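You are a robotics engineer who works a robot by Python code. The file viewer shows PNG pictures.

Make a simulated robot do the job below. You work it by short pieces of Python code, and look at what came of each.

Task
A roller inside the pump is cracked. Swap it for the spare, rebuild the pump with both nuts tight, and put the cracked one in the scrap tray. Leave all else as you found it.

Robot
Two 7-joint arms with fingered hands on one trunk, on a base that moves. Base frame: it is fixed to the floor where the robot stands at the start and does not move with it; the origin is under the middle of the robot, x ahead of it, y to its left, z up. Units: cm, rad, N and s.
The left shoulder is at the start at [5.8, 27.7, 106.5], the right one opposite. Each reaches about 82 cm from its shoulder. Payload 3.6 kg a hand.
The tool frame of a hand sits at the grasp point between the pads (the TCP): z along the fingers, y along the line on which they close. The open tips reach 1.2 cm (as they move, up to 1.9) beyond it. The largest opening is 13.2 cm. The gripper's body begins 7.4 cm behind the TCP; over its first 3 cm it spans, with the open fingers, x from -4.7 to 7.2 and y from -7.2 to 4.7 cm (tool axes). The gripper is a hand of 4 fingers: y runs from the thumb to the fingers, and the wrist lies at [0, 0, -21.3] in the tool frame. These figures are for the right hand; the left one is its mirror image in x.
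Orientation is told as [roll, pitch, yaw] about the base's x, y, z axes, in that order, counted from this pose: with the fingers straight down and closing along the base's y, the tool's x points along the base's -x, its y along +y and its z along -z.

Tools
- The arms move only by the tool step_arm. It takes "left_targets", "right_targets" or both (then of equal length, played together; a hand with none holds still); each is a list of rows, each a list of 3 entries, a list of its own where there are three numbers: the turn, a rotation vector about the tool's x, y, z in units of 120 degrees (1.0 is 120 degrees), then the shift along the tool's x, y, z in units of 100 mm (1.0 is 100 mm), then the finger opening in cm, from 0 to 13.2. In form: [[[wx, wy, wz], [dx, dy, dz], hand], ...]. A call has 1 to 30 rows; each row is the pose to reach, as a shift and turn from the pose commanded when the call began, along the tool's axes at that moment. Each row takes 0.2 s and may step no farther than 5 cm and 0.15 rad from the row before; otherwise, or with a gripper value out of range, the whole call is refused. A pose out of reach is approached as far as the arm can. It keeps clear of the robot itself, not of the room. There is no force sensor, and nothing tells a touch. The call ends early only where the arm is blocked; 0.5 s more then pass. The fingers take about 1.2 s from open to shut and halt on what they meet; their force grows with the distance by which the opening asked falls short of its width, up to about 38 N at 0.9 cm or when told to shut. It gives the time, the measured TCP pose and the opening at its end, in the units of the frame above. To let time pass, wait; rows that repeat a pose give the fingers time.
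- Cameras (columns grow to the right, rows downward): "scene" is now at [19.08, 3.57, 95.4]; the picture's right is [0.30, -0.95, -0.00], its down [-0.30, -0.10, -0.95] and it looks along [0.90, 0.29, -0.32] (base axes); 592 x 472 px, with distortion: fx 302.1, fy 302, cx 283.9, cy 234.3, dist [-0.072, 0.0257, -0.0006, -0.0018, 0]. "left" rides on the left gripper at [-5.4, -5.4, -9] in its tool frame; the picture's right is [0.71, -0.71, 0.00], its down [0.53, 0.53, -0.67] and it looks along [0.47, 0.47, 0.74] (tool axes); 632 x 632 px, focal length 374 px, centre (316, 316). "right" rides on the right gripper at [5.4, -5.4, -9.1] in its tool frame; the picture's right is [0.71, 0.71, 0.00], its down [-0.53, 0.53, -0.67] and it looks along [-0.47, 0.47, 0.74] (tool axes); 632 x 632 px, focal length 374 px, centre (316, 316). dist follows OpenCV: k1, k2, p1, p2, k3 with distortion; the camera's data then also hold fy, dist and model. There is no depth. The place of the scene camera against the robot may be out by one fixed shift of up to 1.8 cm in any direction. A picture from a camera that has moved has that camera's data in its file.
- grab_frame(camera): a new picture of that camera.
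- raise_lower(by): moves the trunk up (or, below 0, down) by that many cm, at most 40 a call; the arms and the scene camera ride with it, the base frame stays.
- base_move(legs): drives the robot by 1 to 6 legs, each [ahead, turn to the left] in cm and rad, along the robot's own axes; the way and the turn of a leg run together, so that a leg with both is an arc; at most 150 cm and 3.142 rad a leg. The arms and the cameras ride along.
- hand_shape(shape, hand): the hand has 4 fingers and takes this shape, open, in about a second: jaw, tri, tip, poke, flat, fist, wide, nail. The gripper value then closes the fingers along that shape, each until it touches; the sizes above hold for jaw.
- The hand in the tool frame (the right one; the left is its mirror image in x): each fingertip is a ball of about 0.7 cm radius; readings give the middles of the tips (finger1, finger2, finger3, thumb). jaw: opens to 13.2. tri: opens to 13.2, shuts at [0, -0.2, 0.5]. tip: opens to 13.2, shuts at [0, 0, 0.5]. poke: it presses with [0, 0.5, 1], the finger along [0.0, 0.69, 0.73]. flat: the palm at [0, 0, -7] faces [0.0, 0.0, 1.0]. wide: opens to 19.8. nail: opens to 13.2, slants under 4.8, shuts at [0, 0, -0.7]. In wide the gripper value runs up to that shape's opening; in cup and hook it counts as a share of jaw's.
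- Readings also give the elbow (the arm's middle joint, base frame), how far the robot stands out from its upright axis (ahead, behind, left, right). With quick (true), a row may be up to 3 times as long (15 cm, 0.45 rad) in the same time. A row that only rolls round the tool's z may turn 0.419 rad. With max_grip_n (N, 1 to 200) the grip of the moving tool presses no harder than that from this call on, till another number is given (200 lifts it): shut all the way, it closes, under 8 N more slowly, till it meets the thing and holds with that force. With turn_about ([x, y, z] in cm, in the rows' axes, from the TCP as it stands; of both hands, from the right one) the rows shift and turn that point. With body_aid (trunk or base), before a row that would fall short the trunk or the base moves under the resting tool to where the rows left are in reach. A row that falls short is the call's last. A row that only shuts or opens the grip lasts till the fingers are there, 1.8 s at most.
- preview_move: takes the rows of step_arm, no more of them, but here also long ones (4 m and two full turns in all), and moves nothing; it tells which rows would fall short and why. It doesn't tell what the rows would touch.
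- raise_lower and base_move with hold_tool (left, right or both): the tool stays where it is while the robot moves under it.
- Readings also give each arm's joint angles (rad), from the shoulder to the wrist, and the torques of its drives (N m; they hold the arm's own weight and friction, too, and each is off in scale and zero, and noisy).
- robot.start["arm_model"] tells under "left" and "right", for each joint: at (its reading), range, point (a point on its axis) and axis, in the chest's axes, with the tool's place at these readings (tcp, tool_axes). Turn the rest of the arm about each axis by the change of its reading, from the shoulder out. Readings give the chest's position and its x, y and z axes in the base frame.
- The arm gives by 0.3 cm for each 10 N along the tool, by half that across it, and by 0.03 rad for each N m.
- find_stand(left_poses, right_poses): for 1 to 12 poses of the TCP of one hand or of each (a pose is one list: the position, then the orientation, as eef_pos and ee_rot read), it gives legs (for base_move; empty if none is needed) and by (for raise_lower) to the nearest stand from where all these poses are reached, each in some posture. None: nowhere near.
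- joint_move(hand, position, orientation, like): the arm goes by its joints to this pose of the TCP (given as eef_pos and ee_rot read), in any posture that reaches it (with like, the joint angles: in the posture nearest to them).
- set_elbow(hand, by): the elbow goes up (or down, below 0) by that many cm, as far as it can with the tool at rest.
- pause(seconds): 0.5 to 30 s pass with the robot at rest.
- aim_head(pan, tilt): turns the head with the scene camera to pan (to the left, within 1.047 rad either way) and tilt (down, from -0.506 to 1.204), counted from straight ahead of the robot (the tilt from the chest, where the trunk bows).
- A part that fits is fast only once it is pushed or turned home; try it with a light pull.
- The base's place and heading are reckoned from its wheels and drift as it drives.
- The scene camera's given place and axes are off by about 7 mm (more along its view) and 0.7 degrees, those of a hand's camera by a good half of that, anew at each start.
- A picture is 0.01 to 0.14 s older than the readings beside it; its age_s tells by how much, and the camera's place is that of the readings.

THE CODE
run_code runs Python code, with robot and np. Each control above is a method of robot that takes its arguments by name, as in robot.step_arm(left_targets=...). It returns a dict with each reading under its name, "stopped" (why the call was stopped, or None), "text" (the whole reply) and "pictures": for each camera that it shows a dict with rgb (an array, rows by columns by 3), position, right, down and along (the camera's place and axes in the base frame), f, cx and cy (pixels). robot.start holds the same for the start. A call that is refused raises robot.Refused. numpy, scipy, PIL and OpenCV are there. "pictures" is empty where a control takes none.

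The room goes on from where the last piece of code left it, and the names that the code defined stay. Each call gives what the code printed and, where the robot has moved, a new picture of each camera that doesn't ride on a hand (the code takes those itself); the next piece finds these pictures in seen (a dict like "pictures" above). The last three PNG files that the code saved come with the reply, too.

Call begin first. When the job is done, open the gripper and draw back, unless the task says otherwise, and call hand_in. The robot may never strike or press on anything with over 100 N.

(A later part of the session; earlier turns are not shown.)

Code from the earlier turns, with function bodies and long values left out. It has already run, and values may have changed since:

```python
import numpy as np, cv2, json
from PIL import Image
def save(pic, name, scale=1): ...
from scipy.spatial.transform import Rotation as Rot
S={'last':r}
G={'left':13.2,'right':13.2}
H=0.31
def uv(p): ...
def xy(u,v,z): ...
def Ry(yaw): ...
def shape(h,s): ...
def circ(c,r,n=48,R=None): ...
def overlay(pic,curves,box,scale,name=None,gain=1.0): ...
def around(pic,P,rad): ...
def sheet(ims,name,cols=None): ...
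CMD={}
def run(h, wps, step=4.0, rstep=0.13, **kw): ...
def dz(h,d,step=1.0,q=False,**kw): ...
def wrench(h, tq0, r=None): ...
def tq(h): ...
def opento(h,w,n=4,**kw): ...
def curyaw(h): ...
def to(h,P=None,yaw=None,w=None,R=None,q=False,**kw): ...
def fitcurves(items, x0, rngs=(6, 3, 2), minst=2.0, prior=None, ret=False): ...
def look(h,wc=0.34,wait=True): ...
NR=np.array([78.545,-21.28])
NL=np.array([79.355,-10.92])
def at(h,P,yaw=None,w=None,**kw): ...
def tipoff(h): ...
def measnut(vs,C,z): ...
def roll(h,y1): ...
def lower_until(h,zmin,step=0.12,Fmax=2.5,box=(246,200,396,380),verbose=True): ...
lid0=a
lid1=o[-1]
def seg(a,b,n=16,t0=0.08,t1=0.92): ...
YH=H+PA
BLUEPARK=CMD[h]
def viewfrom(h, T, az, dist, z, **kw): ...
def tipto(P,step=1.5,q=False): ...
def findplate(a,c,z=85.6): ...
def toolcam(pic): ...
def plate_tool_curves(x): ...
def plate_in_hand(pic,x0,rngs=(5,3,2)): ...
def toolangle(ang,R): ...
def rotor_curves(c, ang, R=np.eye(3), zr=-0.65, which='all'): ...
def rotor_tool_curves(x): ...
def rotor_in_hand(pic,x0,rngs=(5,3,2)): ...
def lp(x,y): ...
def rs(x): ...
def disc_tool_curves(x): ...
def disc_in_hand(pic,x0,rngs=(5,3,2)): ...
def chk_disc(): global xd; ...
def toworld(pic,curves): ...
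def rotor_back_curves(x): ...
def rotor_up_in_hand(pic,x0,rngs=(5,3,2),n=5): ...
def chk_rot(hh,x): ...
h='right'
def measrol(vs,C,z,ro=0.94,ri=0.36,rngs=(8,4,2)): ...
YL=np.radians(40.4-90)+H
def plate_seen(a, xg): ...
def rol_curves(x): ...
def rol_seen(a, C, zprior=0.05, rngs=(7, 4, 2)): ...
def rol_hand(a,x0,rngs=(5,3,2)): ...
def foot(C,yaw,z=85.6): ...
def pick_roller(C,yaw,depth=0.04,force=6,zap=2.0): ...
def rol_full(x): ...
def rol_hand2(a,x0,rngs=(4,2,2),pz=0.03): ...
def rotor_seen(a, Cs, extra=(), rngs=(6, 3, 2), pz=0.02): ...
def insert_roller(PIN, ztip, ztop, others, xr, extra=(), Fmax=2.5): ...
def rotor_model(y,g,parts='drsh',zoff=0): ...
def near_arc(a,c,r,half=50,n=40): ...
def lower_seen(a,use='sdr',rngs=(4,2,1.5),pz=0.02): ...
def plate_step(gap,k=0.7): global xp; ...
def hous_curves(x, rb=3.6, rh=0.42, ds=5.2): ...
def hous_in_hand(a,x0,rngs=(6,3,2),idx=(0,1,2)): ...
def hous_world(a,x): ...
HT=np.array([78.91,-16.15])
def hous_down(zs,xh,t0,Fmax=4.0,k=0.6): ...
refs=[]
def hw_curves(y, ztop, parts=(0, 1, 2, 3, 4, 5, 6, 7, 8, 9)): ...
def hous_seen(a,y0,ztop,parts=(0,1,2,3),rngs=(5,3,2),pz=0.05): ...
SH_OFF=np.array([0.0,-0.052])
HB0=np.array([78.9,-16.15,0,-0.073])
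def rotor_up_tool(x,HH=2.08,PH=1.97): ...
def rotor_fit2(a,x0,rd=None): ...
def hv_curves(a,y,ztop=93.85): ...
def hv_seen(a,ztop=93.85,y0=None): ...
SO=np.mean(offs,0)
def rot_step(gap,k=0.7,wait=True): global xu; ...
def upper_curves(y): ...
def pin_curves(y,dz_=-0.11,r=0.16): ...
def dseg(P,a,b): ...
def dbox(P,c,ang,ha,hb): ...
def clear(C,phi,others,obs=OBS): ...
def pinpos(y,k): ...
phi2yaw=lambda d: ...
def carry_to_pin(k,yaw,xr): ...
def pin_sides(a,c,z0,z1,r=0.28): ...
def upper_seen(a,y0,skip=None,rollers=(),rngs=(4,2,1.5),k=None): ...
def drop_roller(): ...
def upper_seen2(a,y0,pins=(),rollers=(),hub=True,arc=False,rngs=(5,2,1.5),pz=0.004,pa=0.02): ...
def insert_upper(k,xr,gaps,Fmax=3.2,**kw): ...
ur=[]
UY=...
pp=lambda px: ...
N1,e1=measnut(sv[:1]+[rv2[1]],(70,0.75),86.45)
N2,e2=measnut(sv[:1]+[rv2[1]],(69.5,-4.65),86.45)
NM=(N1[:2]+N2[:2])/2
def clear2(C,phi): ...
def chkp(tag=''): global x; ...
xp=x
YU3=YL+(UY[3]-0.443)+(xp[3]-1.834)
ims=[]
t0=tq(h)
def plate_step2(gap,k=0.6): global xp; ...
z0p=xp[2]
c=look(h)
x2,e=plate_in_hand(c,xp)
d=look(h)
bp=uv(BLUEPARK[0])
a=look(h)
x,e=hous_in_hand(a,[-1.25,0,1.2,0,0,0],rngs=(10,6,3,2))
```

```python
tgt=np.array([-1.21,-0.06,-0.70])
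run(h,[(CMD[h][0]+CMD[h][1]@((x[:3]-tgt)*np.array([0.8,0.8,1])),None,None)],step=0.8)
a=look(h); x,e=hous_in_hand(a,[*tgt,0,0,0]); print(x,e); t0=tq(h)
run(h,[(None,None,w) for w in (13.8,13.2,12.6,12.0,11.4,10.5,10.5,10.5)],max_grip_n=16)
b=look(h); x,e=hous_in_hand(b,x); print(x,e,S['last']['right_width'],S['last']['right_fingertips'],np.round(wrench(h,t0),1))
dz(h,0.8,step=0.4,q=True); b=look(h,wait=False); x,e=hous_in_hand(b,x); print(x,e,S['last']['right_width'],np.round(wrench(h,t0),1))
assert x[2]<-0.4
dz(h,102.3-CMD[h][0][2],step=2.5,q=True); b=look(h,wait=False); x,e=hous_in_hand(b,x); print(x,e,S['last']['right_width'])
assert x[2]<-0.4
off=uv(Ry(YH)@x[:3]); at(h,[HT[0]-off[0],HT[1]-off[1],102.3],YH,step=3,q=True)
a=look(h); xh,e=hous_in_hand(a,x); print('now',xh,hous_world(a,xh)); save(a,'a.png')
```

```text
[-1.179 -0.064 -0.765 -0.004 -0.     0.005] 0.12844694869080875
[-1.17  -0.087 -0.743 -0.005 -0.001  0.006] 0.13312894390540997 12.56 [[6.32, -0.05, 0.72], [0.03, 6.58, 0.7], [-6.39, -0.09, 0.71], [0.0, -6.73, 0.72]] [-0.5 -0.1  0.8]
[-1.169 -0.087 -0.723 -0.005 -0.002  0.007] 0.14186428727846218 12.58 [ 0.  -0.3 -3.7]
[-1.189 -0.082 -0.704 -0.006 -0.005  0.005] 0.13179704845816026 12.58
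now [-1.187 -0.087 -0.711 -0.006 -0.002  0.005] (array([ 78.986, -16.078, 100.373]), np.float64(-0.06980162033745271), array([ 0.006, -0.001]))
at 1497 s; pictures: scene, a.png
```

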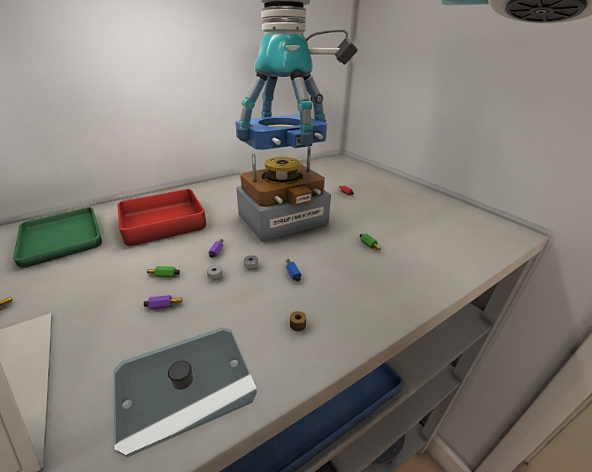

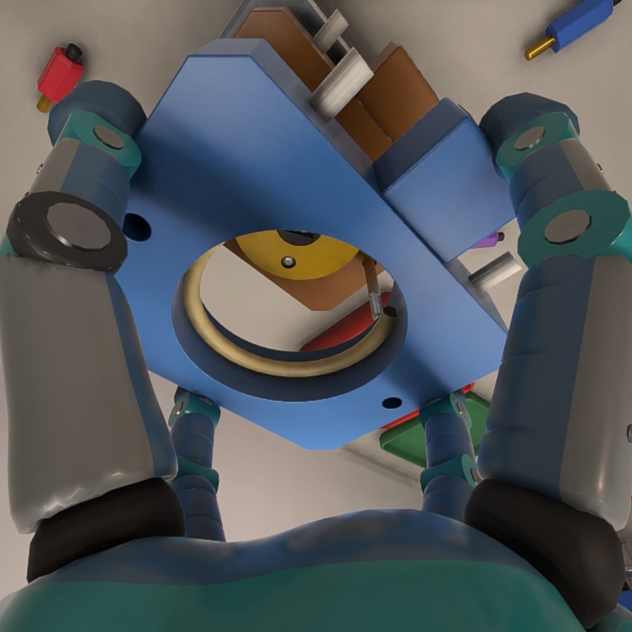

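```python
HT=np.array([78.87,-16.18]); HA=-0.073
t0=tq(h)
xh,ims=hous_down([99.4,98.8,98.5,98.2,97.9,97.4,96.8,96.2,95.6,95.0,94.5,94.15,None],xh,t0,Fmax=5.5)
save(ims[-1],'a.png')
```

```text
bottom [ 78.99 -16.07 100.38] ang -0.07 n [ 0.006 -0.001] hand [-1.19 -0.09 -0.71] F [-0.2  0.2  0.9] w 12.59
bottom [ 79.01 -16.18  99.45] ang -0.07 n [ 0.005 -0.   ] hand [-1.19 -0.09 -0.71] F [-0.1  0.4  0.4] w 12.59
bottom [ 78.9  -16.08  98.78] ang -0.07 n [ 0.005 -0.001] hand [-1.19 -0.09 -0.71] F [-0.4  0.2  0.8] w 12.58
bottom [ 78.84 -16.14  98.48] ang -0.071 n [ 0.005 -0.001] hand [-1.19 -0.09 -0.71] F [-0.3 -0.1  1. ] w 12.6
bottom [ 78.84 -16.19  98.18] ang -0.078 n [ 0.006 -0.002] hand [-1.19 -0.1  -0.7 ] F [-0.2  0.   1.2] w 12.6
bottom [ 78.85 -16.21  97.92] ang -0.079 n [ 0.007 -0.001] hand [-1.19 -0.1  -0.7 ] F [-0.2  0.   1.6] w 12.6
bottom [ 78.86 -16.21  97.47] ang -0.08 n [ 0.007 -0.001] hand [-1.19 -0.1  -0.7 ] F [-0.1 -0.2  0.8] w 12.6
bottom [ 78.8  -16.19  96.67] ang -0.08 n [ 0.007 -0.002] hand [-1.2 -0.1 -0.7] F [-0.7 -0.1  0.9] w 12.6
bottom [ 78.89 -16.23  96.25] ang -0.08 n [ 0.008 -0.   ] hand [-1.2 -0.1 -0.7] F [-0.3  0.4  1.3] w 12.61
bottom [ 78.88 -16.27  95.58] ang -0.081 n [ 0.007 -0.   ] hand [-1.2  -0.1  -0.69] F [-0.3  0.4  1.6] w 12.6
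bottom [ 78.77 -16.26  94.99] ang -0.083 n [0.008 0.002] hand [-1.2  -0.1  -0.69] F [-0.7  0.4  2.4] w 12.6
bottom [ 78.84 -16.24  94.52] ang -0.081 n [0.006 0.002] hand [-1.2  -0.1  -0.68] F [0.2 0.1 1.2] w 12.6
bottom [ 78.79 -16.2   94.17] ang -0.084 n [0.007 0.002] hand [-1.2  -0.1  -0.68] F [-0.3  0.3  1.1] w 12.62
at 1509 s; pictures: scene, a.png
```

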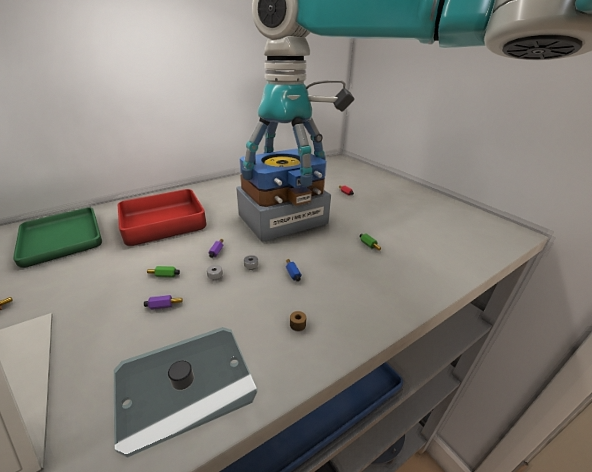

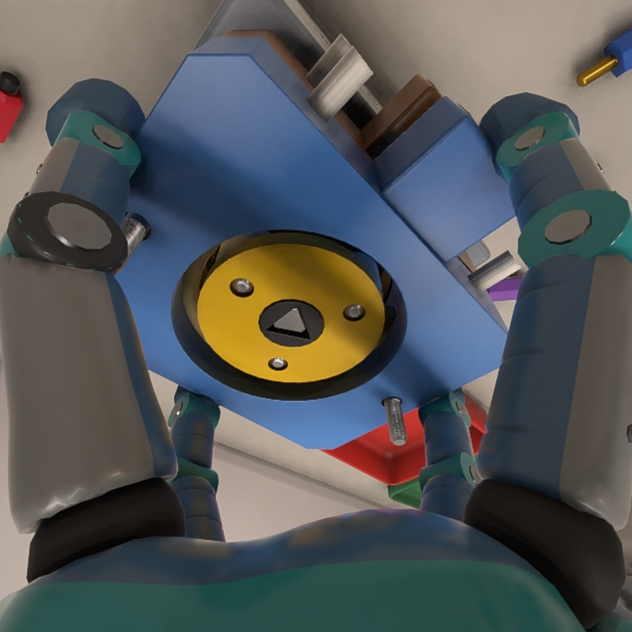

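```python
o=lower_until(h,CMD[h][0][2]-0.55,step=0.11,Fmax=3.2)
run(h,[(None,None,w) for w in (12.4,12.9,13.4,14.0,14.6,14.6,14.6)]); a=look(h); xh,e=hous_in_hand(a,xh); print(hous_world(a,xh))
dz(h,6.5,step=1.5,q=True)
shape(h,'jaw'); G[h]=13.2; opento(h,7.6,6)
bl=[]
for yw in (YL+np.pi/2,YL-np.pi/2,-0.47):
    at(h,[78.9,-16.15,102],None,q=True); roll(h,yw); bl.append(look(h))
    y,e=hous_seen(bl[-1],HB0,96.45); print(y,e)
sheet([Image.fromarray(bl[-1]['rgb']),Image.fromarray(lid0['rgb']),Image.fromarray(lid1['rgb'])],'a.png')
print(uv(lid0['fp']),uv(lid1['fp']))
```

```text
z 95.91 err [0.08 0.1  0.08] F [ 0.2 -0.4  0.2] w 12.62
  z 95.8 err [ 0.05 -0.03  0.04] F [-0.1 -0.4  0.8] w 12.62
  z 95.69 err [0.06 0.05 0.17] F [ 2.1 -0.3  0.8] w 12.63
  z 95.58 err [0.06 0.03 0.25] F [1.7 0.2 2.6] w 12.63
  z 95.47 err [0.06 0.03 0.34] F [1.7 0.2 6.3] w 12.62
(array([ 78.666, -16.31 ,  93.614]), np.float64(-0.0816328236990363), array([0.059, 0.043]))
width 7.58 tips [[4.55, -0.01, 0.49], [0.02, 4.5, 0.46], [-4.46, -0.05, 0.48], [-0.05, -4.46, 0.46]]
[ 78.844 -16.214   0.047  -0.079] 0.15754232962315587
[ 78.838 -16.166   0.015  -0.082] 0.1272876511302758
[ 78.86  -16.216   0.035  -0.086] 0.17457921268846988
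[ 78.966 -16.11   98.252] [56.53   9.449 86.826]
at 1532 s; pictures: scene, a.png
```

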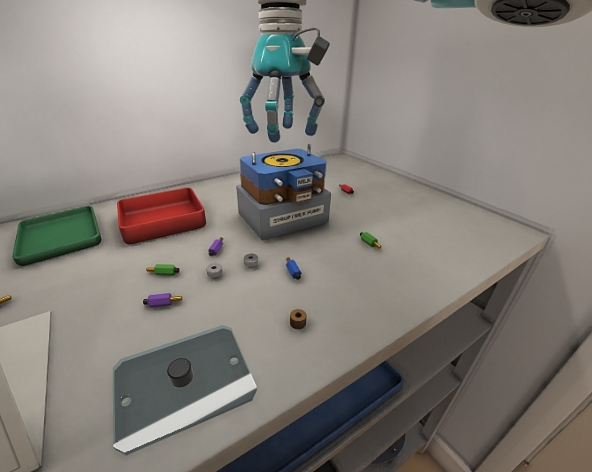

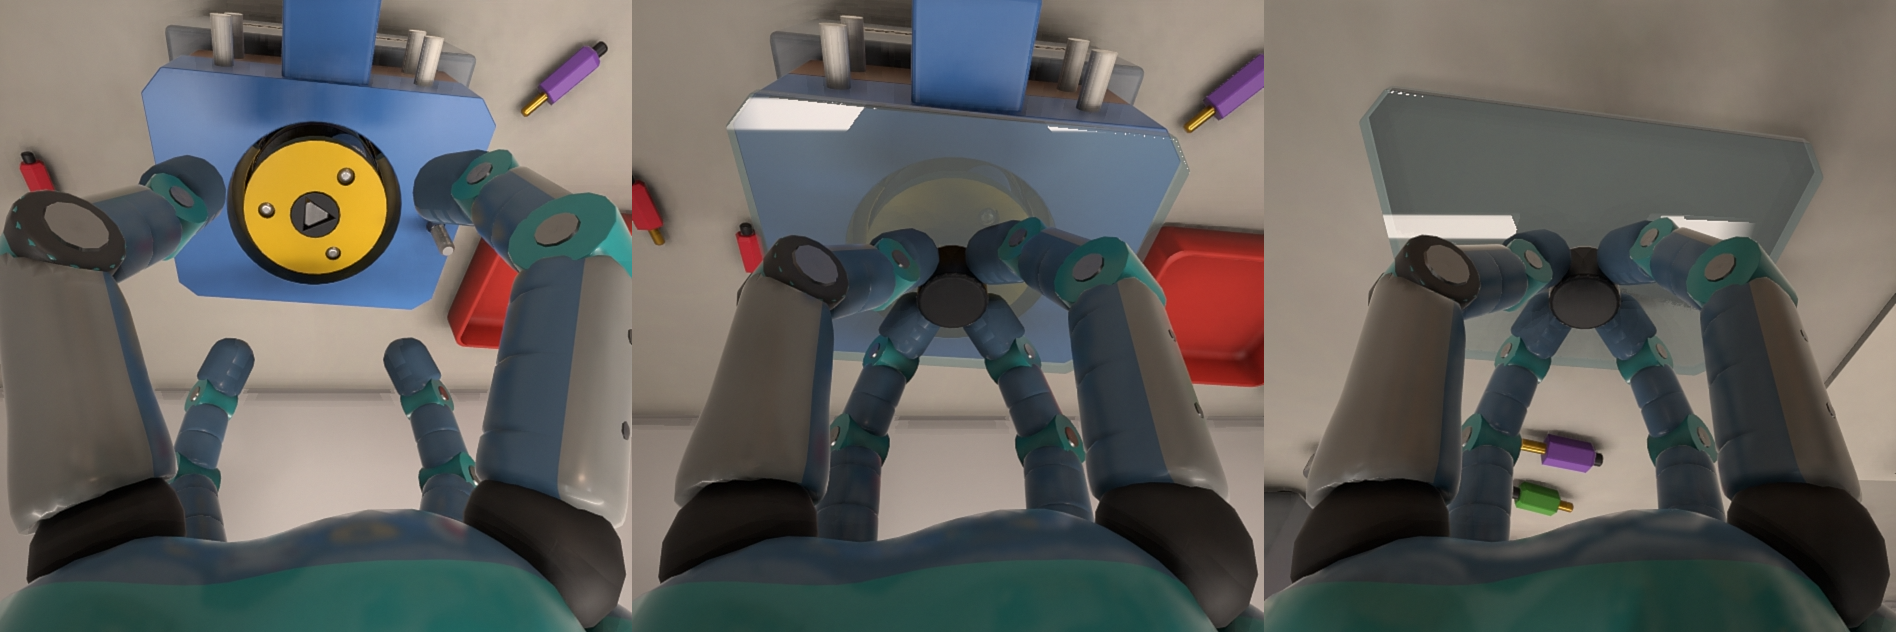

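```python
ST=[]
for C in (NL,NR):
    vs=[bl[0],bl[1],refs[0],refs[1],ur[1]]
    x,e,k=fitcurves([(v_,lambda x:circ(x[:3],0.21,20),0,None) for v_ in vs],xy(C[0]-0.05,C[1]-0.05,98.4),rngs=(4,2,1.5),minst=3); ST.append(uv(x)); print(uv(x),round(e,2),k)
ST=np.array(ST); SM=ST.mean(0); SA=np.arctan2(*(ST[0]-ST[1])[1::-1])-np.pi/2; print(SM,SA,np.linalg.norm(ST[0]-ST[1]))
YLID=YL+np.pi/2
at(h,[60,5,102],YLID,q=True); opento(h,3.4)
at(h,[56.5,9.45,91],YLID,step=3)
a=look(h)
sheet([overlay(v_,[circ(xy(*s),0.21,12)],around(v_,xy(*s),25),8) for v_ in bl[:2] for s in ST],'b.png')
save(a,'a.png',1.6)
```

```text
[ 79.312 -10.996  98.468] 0.3 98
[ 78.498 -21.388  98.463] 0.32 89
[ 78.905 -16.192  98.466] -0.07817006864388265 10.42376924148447
width 3.38 tips [[2.29, 0.03, 0.57], [-0.01, 2.3, 0.49], [-2.34, 0.01, 0.54], [0.01, -2.3, 0.51]]
 right cmd [56.56  9.56 90.94] err [ 0.23 -0.11 -0.2 ] rerr [-0.001 -0.003  0.002] w 3.38 q7 -0.749 elb [ 53. -19. 113.] tq [12.51, 2.76, 5.38, 1.19, 0.05, 0.02, -0.04]
at 1538 s; pictures: scene, b.png, a.png
```

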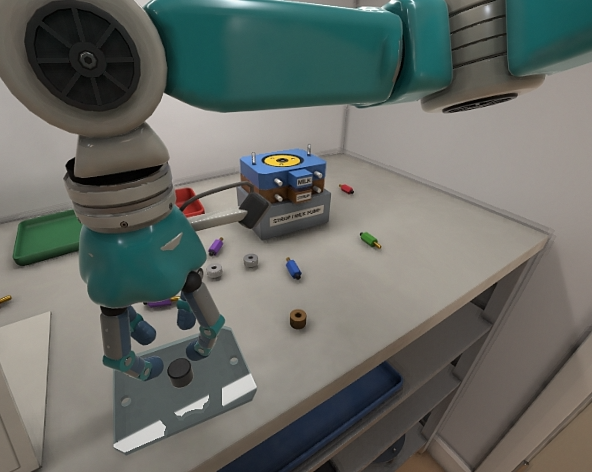

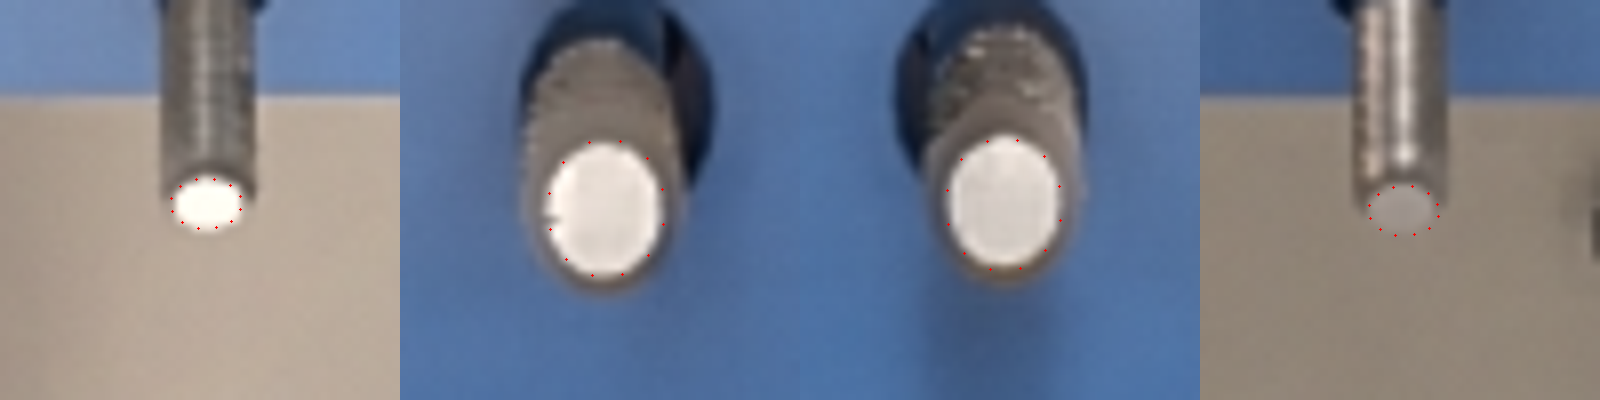

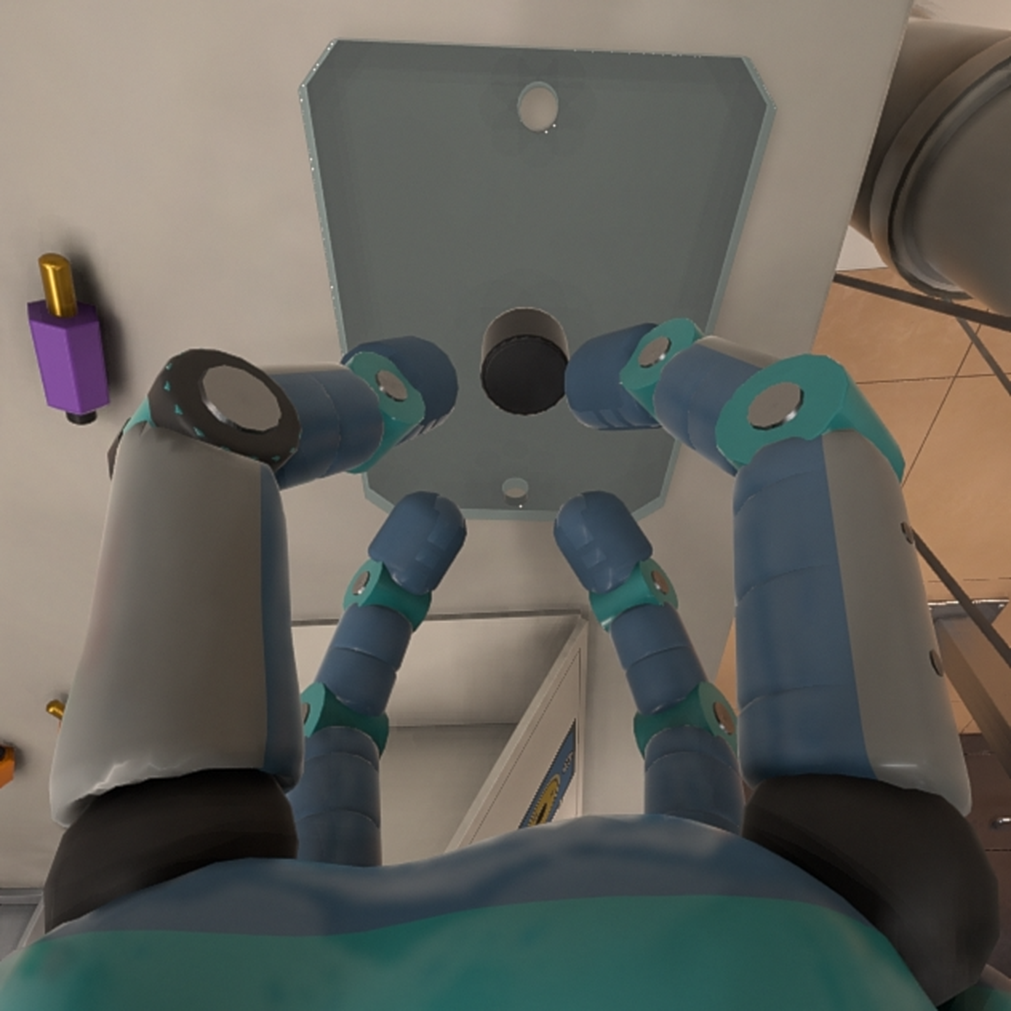

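```python
def lid_curves(x):
    # x[:3]: middle of the lid's upper face (tool frame); x[3]: turn; the near hole lies towards the camera
    R=Rot.from_rotvec([x[4],x[5],0]).as_matrix()@Rot.from_rotvec([0,0,x[3]-np.pi/4]).as_matrix(); c=np.array(x[:3]); P=lambda a,b,z=0:c+R@np.array([a,b,z])
    return [circ(P(0,0,-1.6),1.03,48,R),circ(P(5.2,0),0.41,32,R),circ(P(-5.2,0),0.41,24,R),seg(P(5.3,4.8),P(2.0,4.8),24),seg(P(5.3,-4.8),P(2.0,-4.8),24),seg(P(6.2,-3.9,0.45),P(6.2,3.9,0.45),30)]
def lid_in_hand(a,x0,rngs=(5,3,2),pt=0.02):
    t=toolcam(a); x,e,k=fitcurves([(t,lambda x,i=i:lid_curves(x)[i],0,None) for i in range(6)],x0,rngs=rngs,minst=1.2,prior=[3,3,3,1,pt,pt]); return x,e
c0=a['fR'].T@(xy(56.5,9.45,85.47)-a['fp']); x,e=lid_in_hand(a,[*c0,0.035,0,0],rngs=(12,6,3,2),pt=0.005); print(x,e,uv(a['fp']+a['fR']@x[:3]))
im1=overlay(toolcam(a),lid_curves(x),(166,0,516,350),2.6,gain=1.3)
to(h,uv(CMD[h][0]+CMD[h][1]@np.array([x[0],x[1]+0.05,x[2]-2.4])),YLID-x[3],q=True,step=1.5)
b=look(h); x,e=lid_in_hand(b,[0,-0.05,2.4,0,0,0],rngs=(8,4,2),pt=0.005); print(x,e,uv(b['fp']+b['fR']@x[:3]))
sheet([im1,overlay(toolcam(b),lid_curves(x),(141,30,491,380),2.6,gain=1.3)],'a.png')
```

```text
[ 0.257  0.091  5.217  0.066 -0.004 -0.093] 0.31503049032887265 [56.458  9.351 85.639]
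[-0.016  0.027  2.502 -0.03  -0.008  0.002] 0.19333269881550413 [56.334  9.503 85.524]
at 1540 s; pictures: scene, a.png
```

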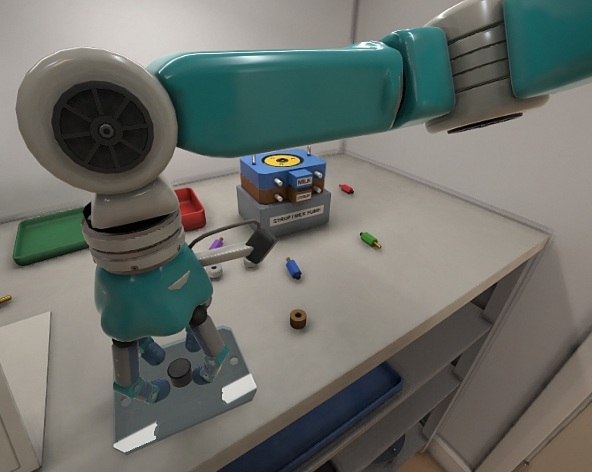

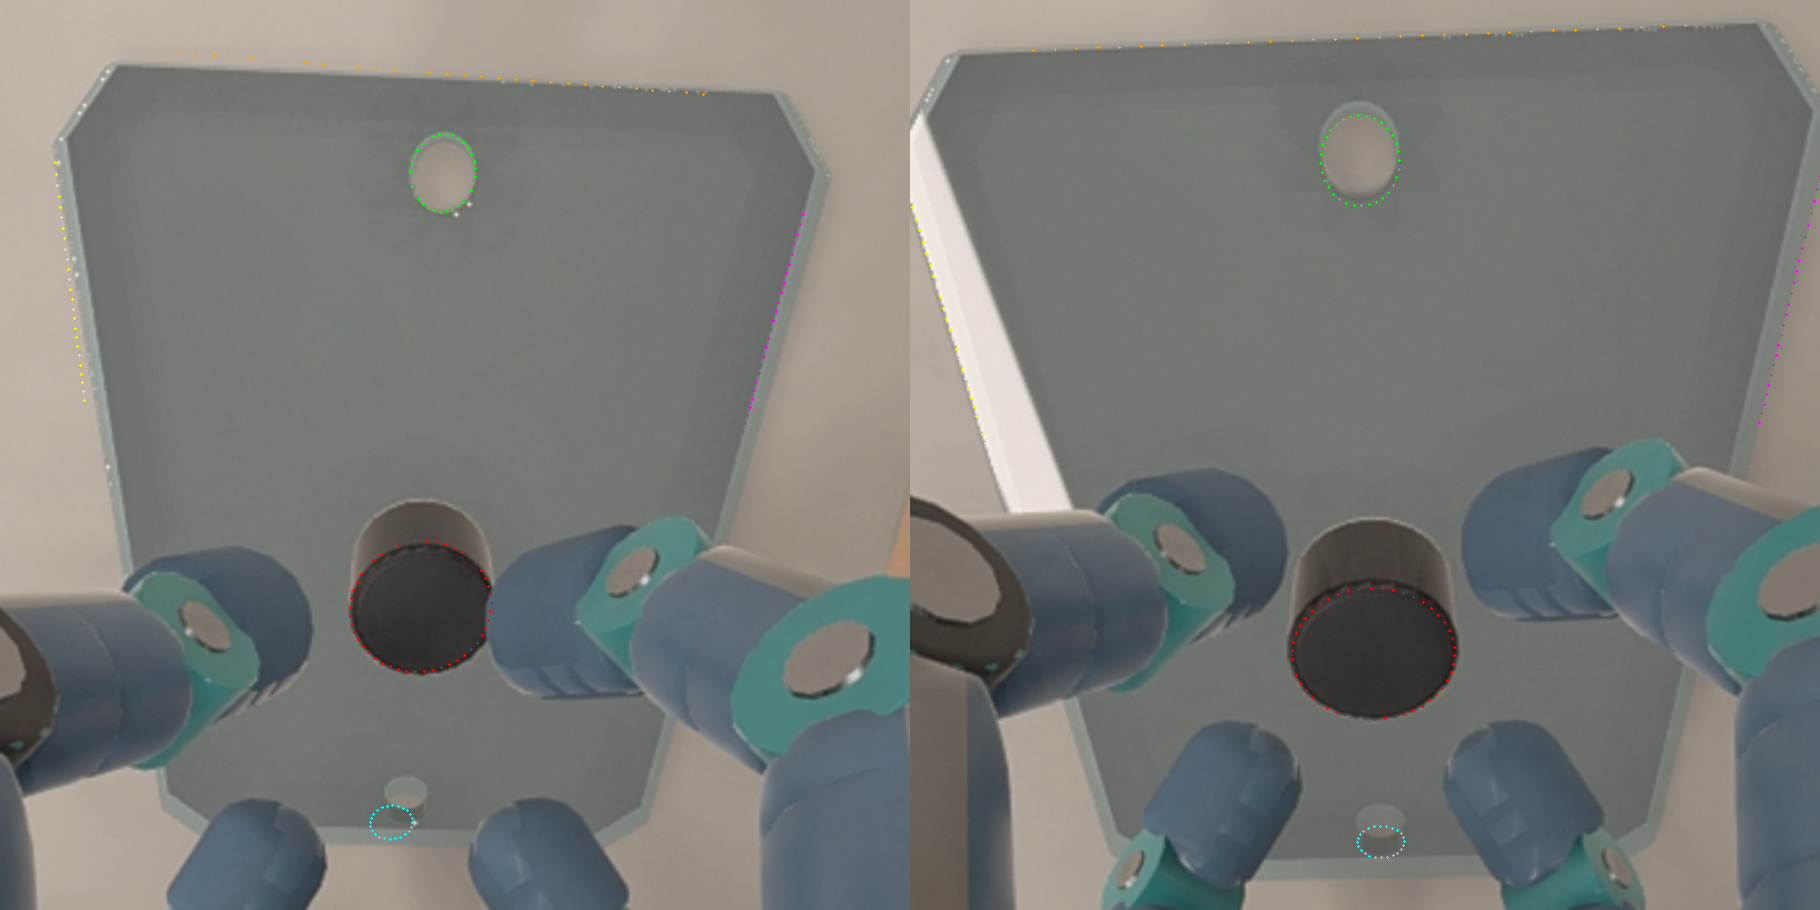

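```python
def lid_curves(x,kr=1.08,kh=1.53):
    R=Rot.from_rotvec([x[4],x[5],0]).as_matrix()@Rot.from_rotvec([0,0,x[3]-np.pi/4]).as_matrix(); c=np.array(x[:3]); P=lambda a,b,z=0:c+R@np.array([a,b,z])
    return [circ(P(0,0,-kh),kr,48,R),circ(P(5.2,0),0.41,32,R),circ(P(-5.2,0),0.41,24,R),seg(P(5.3,4.8),P(2.0,4.8),24),seg(P(5.3,-4.8),P(2.0,-4.8),24),seg(P(6.2,-3.9,0.45),P(6.2,3.9,0.45),30)]
kk,e,k=fitcurves([(toolcam(b),lambda g:lid_curves(x,g[0],g[1])[0],0,None)],[1.08,1.53],rngs=(3,2)); print(kk,e)
to(h,uv(CMD[h][0]+CMD[h][1]@np.array([x[0]*0.7,(x[1]+0.05)*0.7,x[2]-1.42])),curyaw(h)-x[3],q=True,step=0.6)
a=look(h); x,e=lid_in_hand(a,[0,-0.05,1.42,0,0,0],rngs=(5,3,2),pt=0.005); print(x,e,uv(a['fp']+a['fR']@x[:3])); t0=tq(h)
run(h,[(None,None,w) for w in (3.0,2.6,2.2,1.8,1.2,0,0,0)],max_grip_n=10)
b=look(h); x,e=lid_in_hand(b,x); print(x,e,S['last']['right_width'],S['last']['right_fingertips'],np.round(wrench(h,t0),1))
dz(h,1.0,step=0.5,q=True)
c=look(h); x,e=lid_in_hand(c,x); print(x,e,S['last']['right_width'],np.round(wrench(h,t0),1)); xl=x
sheet([overlay(toolcam(v_),lid_curves(x) if v_ is c else [],(116,40,516,410),2.3,gain=1.3) for v_ in (b,c)],'a.png')
```

```text
[1.1   1.483] 0.27867937521746666
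[-0.094 -0.081  1.444 -0.006 -0.037 -0.008] 0.26805838556743156 [56.305  9.405 85.541]
[-0.027 -0.141  1.392 -0.007 -0.011 -0.001] 0.28230502325181067 2.63 [[1.54, 0.0, 0.32], [-0.03, 1.35, 0.28], [-1.51, -0.05, 0.23], [0.05, -1.76, 0.46]] [-0.2 -0.2 -0.9]
[-0.002 -0.154  1.419 -0.006 -0.017 -0.006] 0.23858677410501933 2.66 [ 0.1 -0.4 -0.6]
at 1545 s; pictures: scene, a.png
```

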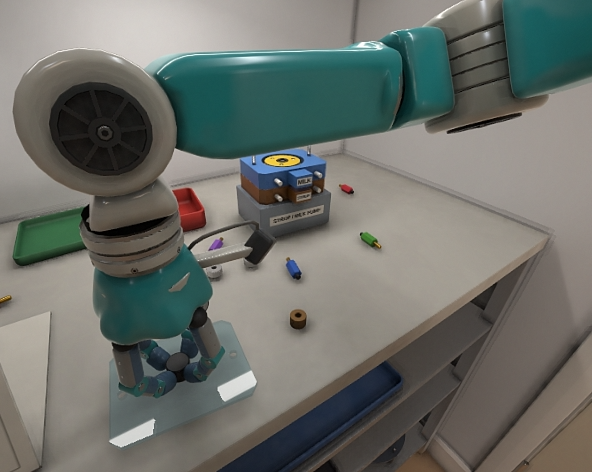

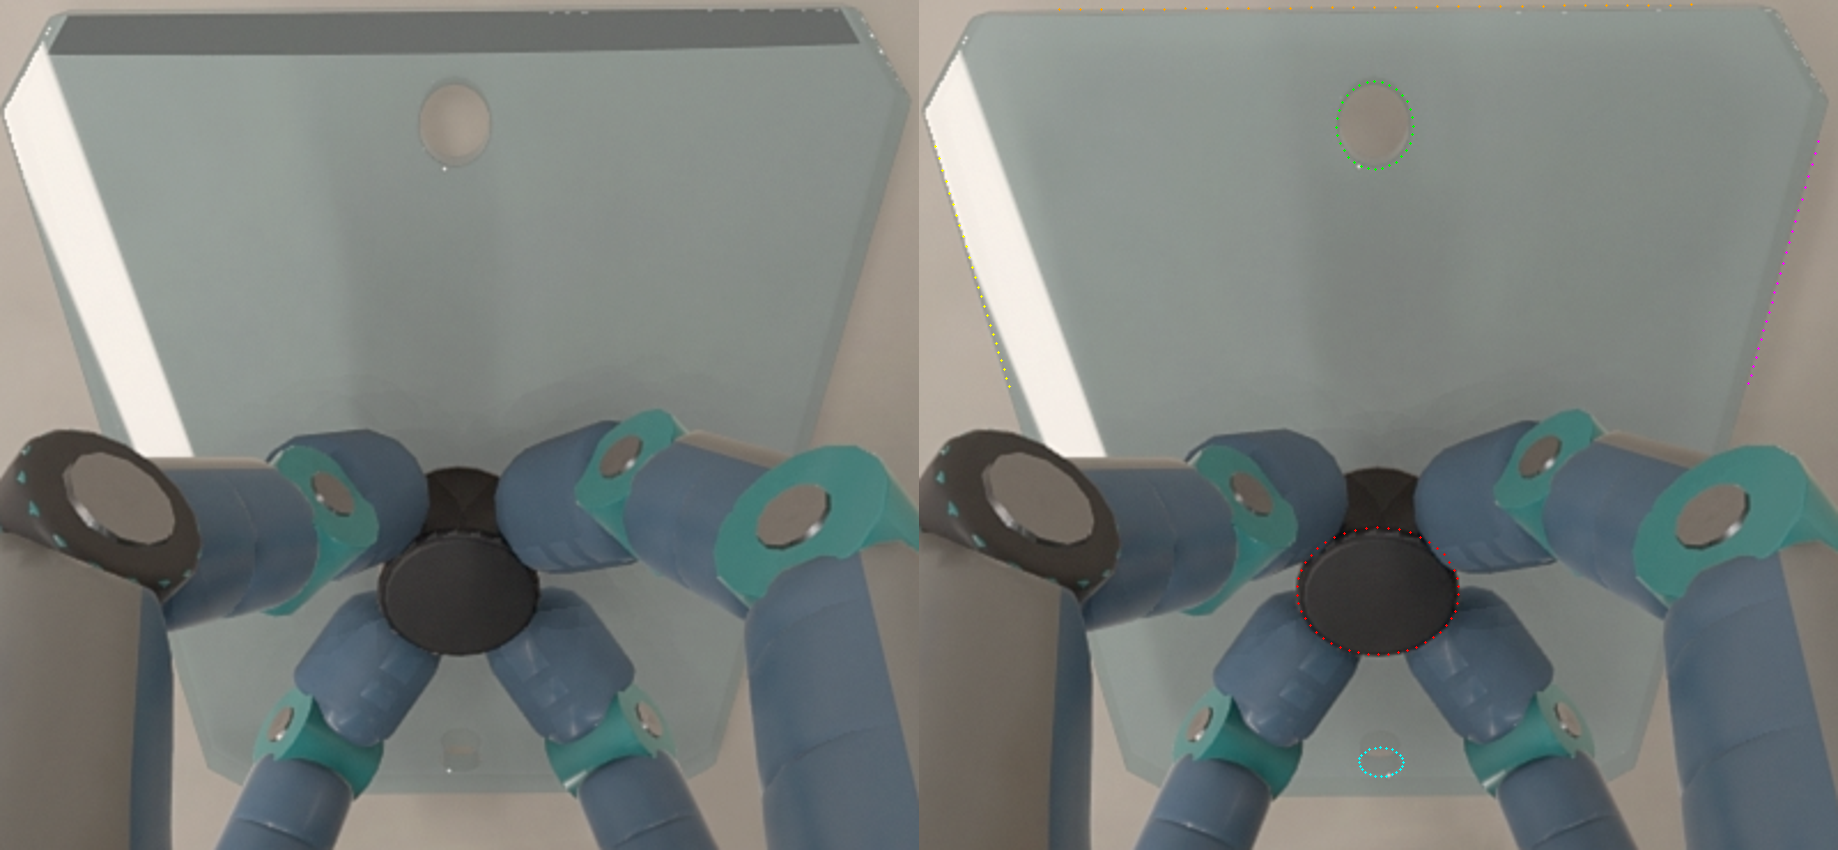

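```python
def lid_curves(x,kr=1.10,kh=1.49):
    R=Rot.from_rotvec([x[4],x[5],0]).as_matrix()@Rot.from_rotvec([0,0,x[3]-np.pi/4]).as_matrix(); c=np.array(x[:3]); P=lambda a,b,z=0:c+R@np.array([a,b,z])
    return [circ(P(0,0,-kh),kr,48,R),circ(P(5.2,0),0.41,32,R),circ(P(-5.2,0),0.41,24,R),seg(P(5.3,4.8),P(2.0,4.8),24),seg(P(5.3,-4.8),P(2.0,-4.8),24),seg(P(6.2,-3.9,0.45),P(6.2,3.9,0.45),30)]
def lid_holes(x):
    R=Rot.from_rotvec([x[4],x[5],0]).as_matrix()@Rot.from_rotvec([0,0,x[3]-np.pi/4]).as_matrix(); c=np.array(x[:3])
    return np.array([c+R@np.array([s*5.2,0,0.45]) for s in (-1,1)])   # left (far), right (near)
dz(h,102.3-CMD[h][0][2],step=2.5,q=True)
c=look(h,wait=False); xl,e=lid_in_hand(c,xl); print(xl,e)
YLP=SA+H+np.pi/4-xl[3]*-1*-1; print(YLP,YLID)
at(h,[SM[0],SM[1]+0.1,102.3],YLP,step=2.5,q=True)
at(h,[SM[0],SM[1]+0.1,101.3],YLP,q=True)
def lid_meas(a):
    global xl
    xl,e=lid_in_hand(a,xl,pt=0.01); Hs=np.array([uv(a['fp']+a['fR']@p) for p in lid_holes(xl)])
    s,e2,k=fitcurves([(a,lambda s,c=c:circ(xy(*c)+xy(s[0],s[1],0),0.21,20),0,None) for c in ST],[0,0],rngs=(4,2,1.5),minst=2,prior=[.3,.3])
    D=ST[:,:2]+s-Hs[:,:2]; ax=(ST[0]-ST[1])[:2]/10.42; da=(np.cross(ax,D[0])-np.cross(ax,D[1]))/10.42
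    return D,da,Hs[:,2]-ST[:,2],s,e,e2
a=look(h); D,da,gap,s,e,e2=lid_meas(a); print(xl,D,da,gap,s,e,e2)
sheet([overlay(toolcam(a),lid_curves(xl),(116,40,516,410),2.3,gain=1.2),overlay(a,[circ(xy(*c)+xy(*s,0),0.21,12) for c in ST],(116,40,516,410),2.3,gain=1.2)],'a.png')
```

```text
[-0.008 -0.168  1.386 -0.006 -0.005 -0.008] 0.3709643605282784
1.023457349547574 1.015113017805709
[-0.02  -0.165  1.385 -0.005  0.002 -0.007] [[-0.175 -0.056]
 [-0.292 -0.071]] -0.011025825839599717 [1.029 0.982] [-0.009 -0.022] 0.15581586101916106 0.21921983518757096
at 1551 s; pictures: scene, a.png
```

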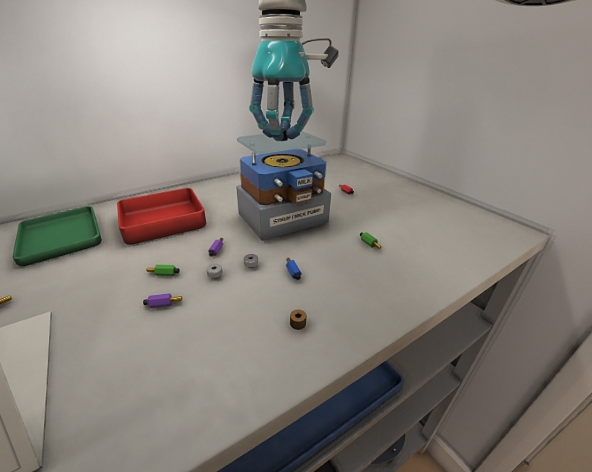

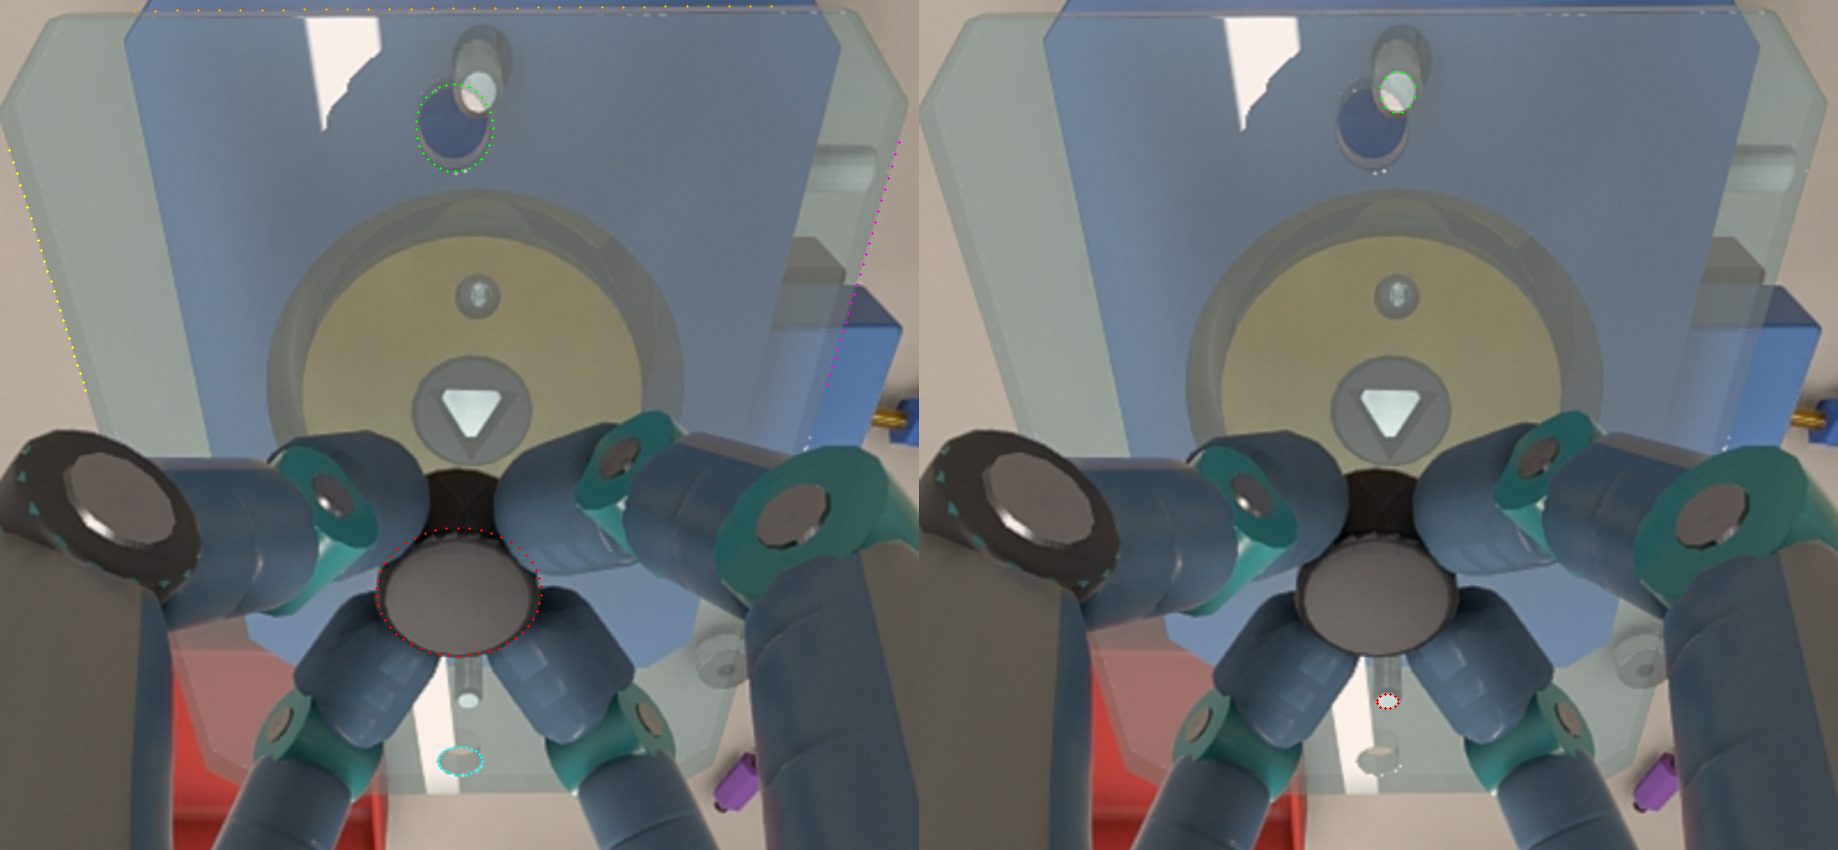

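```python
t0=tq(h); ims=[]
for tg in (0.55,0.3,0.15,0.0,-0.2,-0.5,-0.9,-1.4,-1.8,None):
    a=look(h,wait=tg is None or tg>-0.3); D,da,gap,s,e,e2=lid_meas(a); F=wrench(h,t0); ims.append(overlay(a,[],(216,40,416,410),1.6,gain=1.2))
    print('gap',np.round(gap,2),'D',np.round(D.ravel(),2),'da',round(da,4),'tilt',np.round(xl[4:],3),'F',np.round(F,1),round(e,2),round(e2,2))
    if F[2]>3.5 or np.hypot(*xl[4:])>0.045: print('stop'); break
    if tg is None: break
    k=0.7 if tg>-0.1 else 0.3; d=D.mean(0)*k
    run(h,[(CMD[h][0]+xy(d[0],d[1],tg-gap.min()),Rot.from_rotvec([0,0,da*k]).as_matrix()@CMD[h][1],None)],step=0.6)
sheet(ims[-6:],'a.png')
```

```text
gap [1.01 1.  ] D [-0.17 -0.05 -0.29 -0.06] da -0.0114 tilt [ 0.    -0.001] F [ 0.1 -0.1 -0.5] 0.17 0.24
gap [0.61 0.53] D [-0.08 -0.06 -0.11 -0.08] da -0.0028 tilt [-0.004 -0.005] F [ 0.  -0.6  0.1] 0.16 0.29
gap [0.35 0.31] D [-0.04 -0.03 -0.06 -0.05] da -0.0019 tilt [-0.003 -0.002] F [ 0.  -0.1 -0.2] 0.14 0.26
gap [0.12 0.04] D [0.03 0.04 0.   0.02] da -0.0022 tilt [-0.005 -0.004] F [-0.   0.  -0.1] 0.14 0.25
gap [0.1  0.09] D [0.07 0.05 0.05 0.02] da -0.002 tilt [-0.012  0.013] F [ 0.2 -0.3  0.4] 0.15 0.2
gap [-0.25 -0.09] D [ 0.03 -0.01  0.   -0.03] da -0.0029 tilt [0.005 0.018] F [ 0.  -0.2  0.8] 0.12 0.38
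gap [-0.5  -0.34] D [ 0.03 -0.06 -0.   -0.08] da -0.0023 tilt [0.006 0.017] F [-0.  -0.2  0.7] 0.11 0.28
gap [-0.82 -0.83] D [-0.07  0.12 -0.    0.09] da 0.006 tilt [ 0.004 -0.004] F [-0.2 -0.3  0.8] 0.29 0.34
gap [-1.38 -1.45] D [-0.06  0.06 -0.04  0.04] da 0.0022 tilt [ 0.001 -0.008] F [-0.3 -0.3 -0.2] 0.29 0.22
gap [-1.73 -1.75] D [ 0.05  0.02  0.06 -0.01] da 0.0016 tilt [ 0.001 -0.003] F [ 0.8 -0.3 -0.6] 0.25 0.4
at 1560 s; pictures: scene, a.png
```

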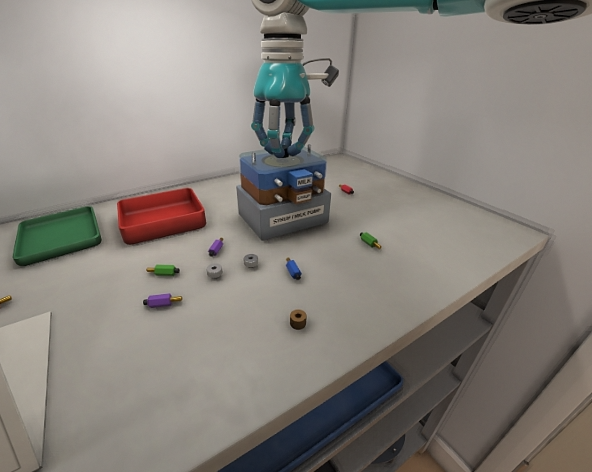

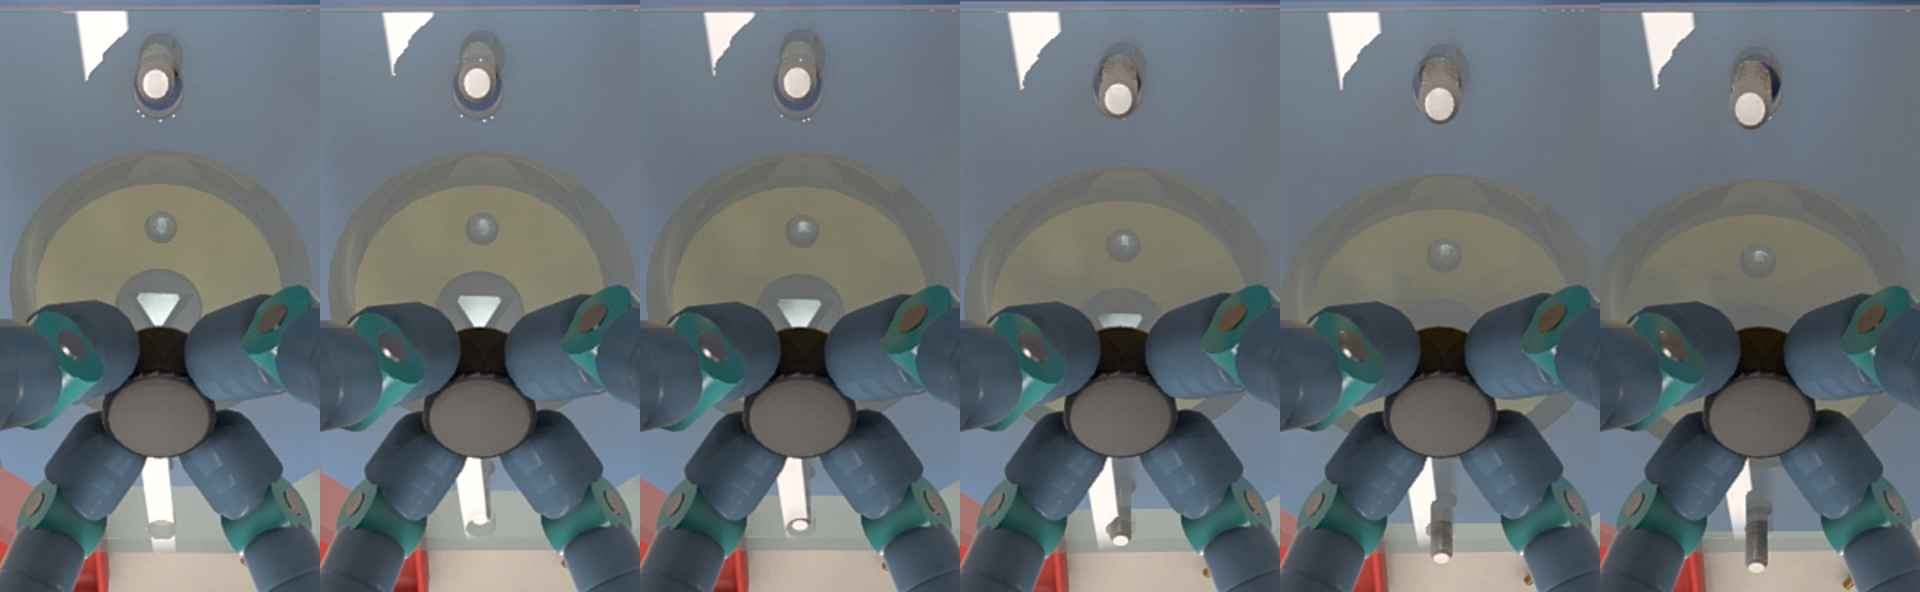

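```python
o=lower_until(h,CMD[h][0][2]-0.5,step=0.1,Fmax=2.5)
run(h,[(None,None,w) for w in (1.8,2.2,2.6,3.0,3.4,3.4)]); a=look(h); xl,e=lid_in_hand(a,xl,pt=0.01); print(xl,uv(a['fp']+a['fR']@xl[:3]))
dz(h,4,step=1.4,q=True); lidback=look(h)
at(h,[68,-3,102],-0.47,q=True); opento(h,6.0)
nv=[viewfrom(h,NM,np.radians(180),1.0,92.0,q=True)]
nv.append(viewfrom(h,NM,np.radians(100),1.0,92.0,q=True))
N1,e1=measnut(nv,N1[:2],86.45); N2,e2=measnut(nv,N2[:2],86.45); print(N1,e1,N2,e2)
sheet([overlay(lidback,[],(166,0,466,340),2)]+[overlay(v_,[circ(xy(*n),1.0) for n in (N1,N2)],around(v_,xy(*NM,86),125),2.7) for v_ in nv],'a.png')
```

```text
z 98.39 err [0.   0.08 0.1 ] F [0.1 0.3 0.5] w 2.69
  z 98.29 err [-0.    0.07  0.19] F [0.2 0.1 1.3] w 2.69
  z 98.19 err [0.04 0.02 0.13] F [0.3 0.2 2.5] w 2.7
  z 98.09 err [0.04 0.05 0.18] F [-0.6  0.4  5.2] w 2.58
[-0.047 -0.192  1.2    0.002 -0.001 -0.004] [ 78.873 -16.154  96.947]
width 5.92 tips [[3.63, 0.04, 0.49], [0.0, 3.7, 0.49], [-3.57, 0.05, 0.45], [-0.01, -3.75, 0.49]]
[69.988  0.738 86.487] 0.18 [69.374 -4.66  86.493] 0.17
at 1576 s; pictures: scene
```

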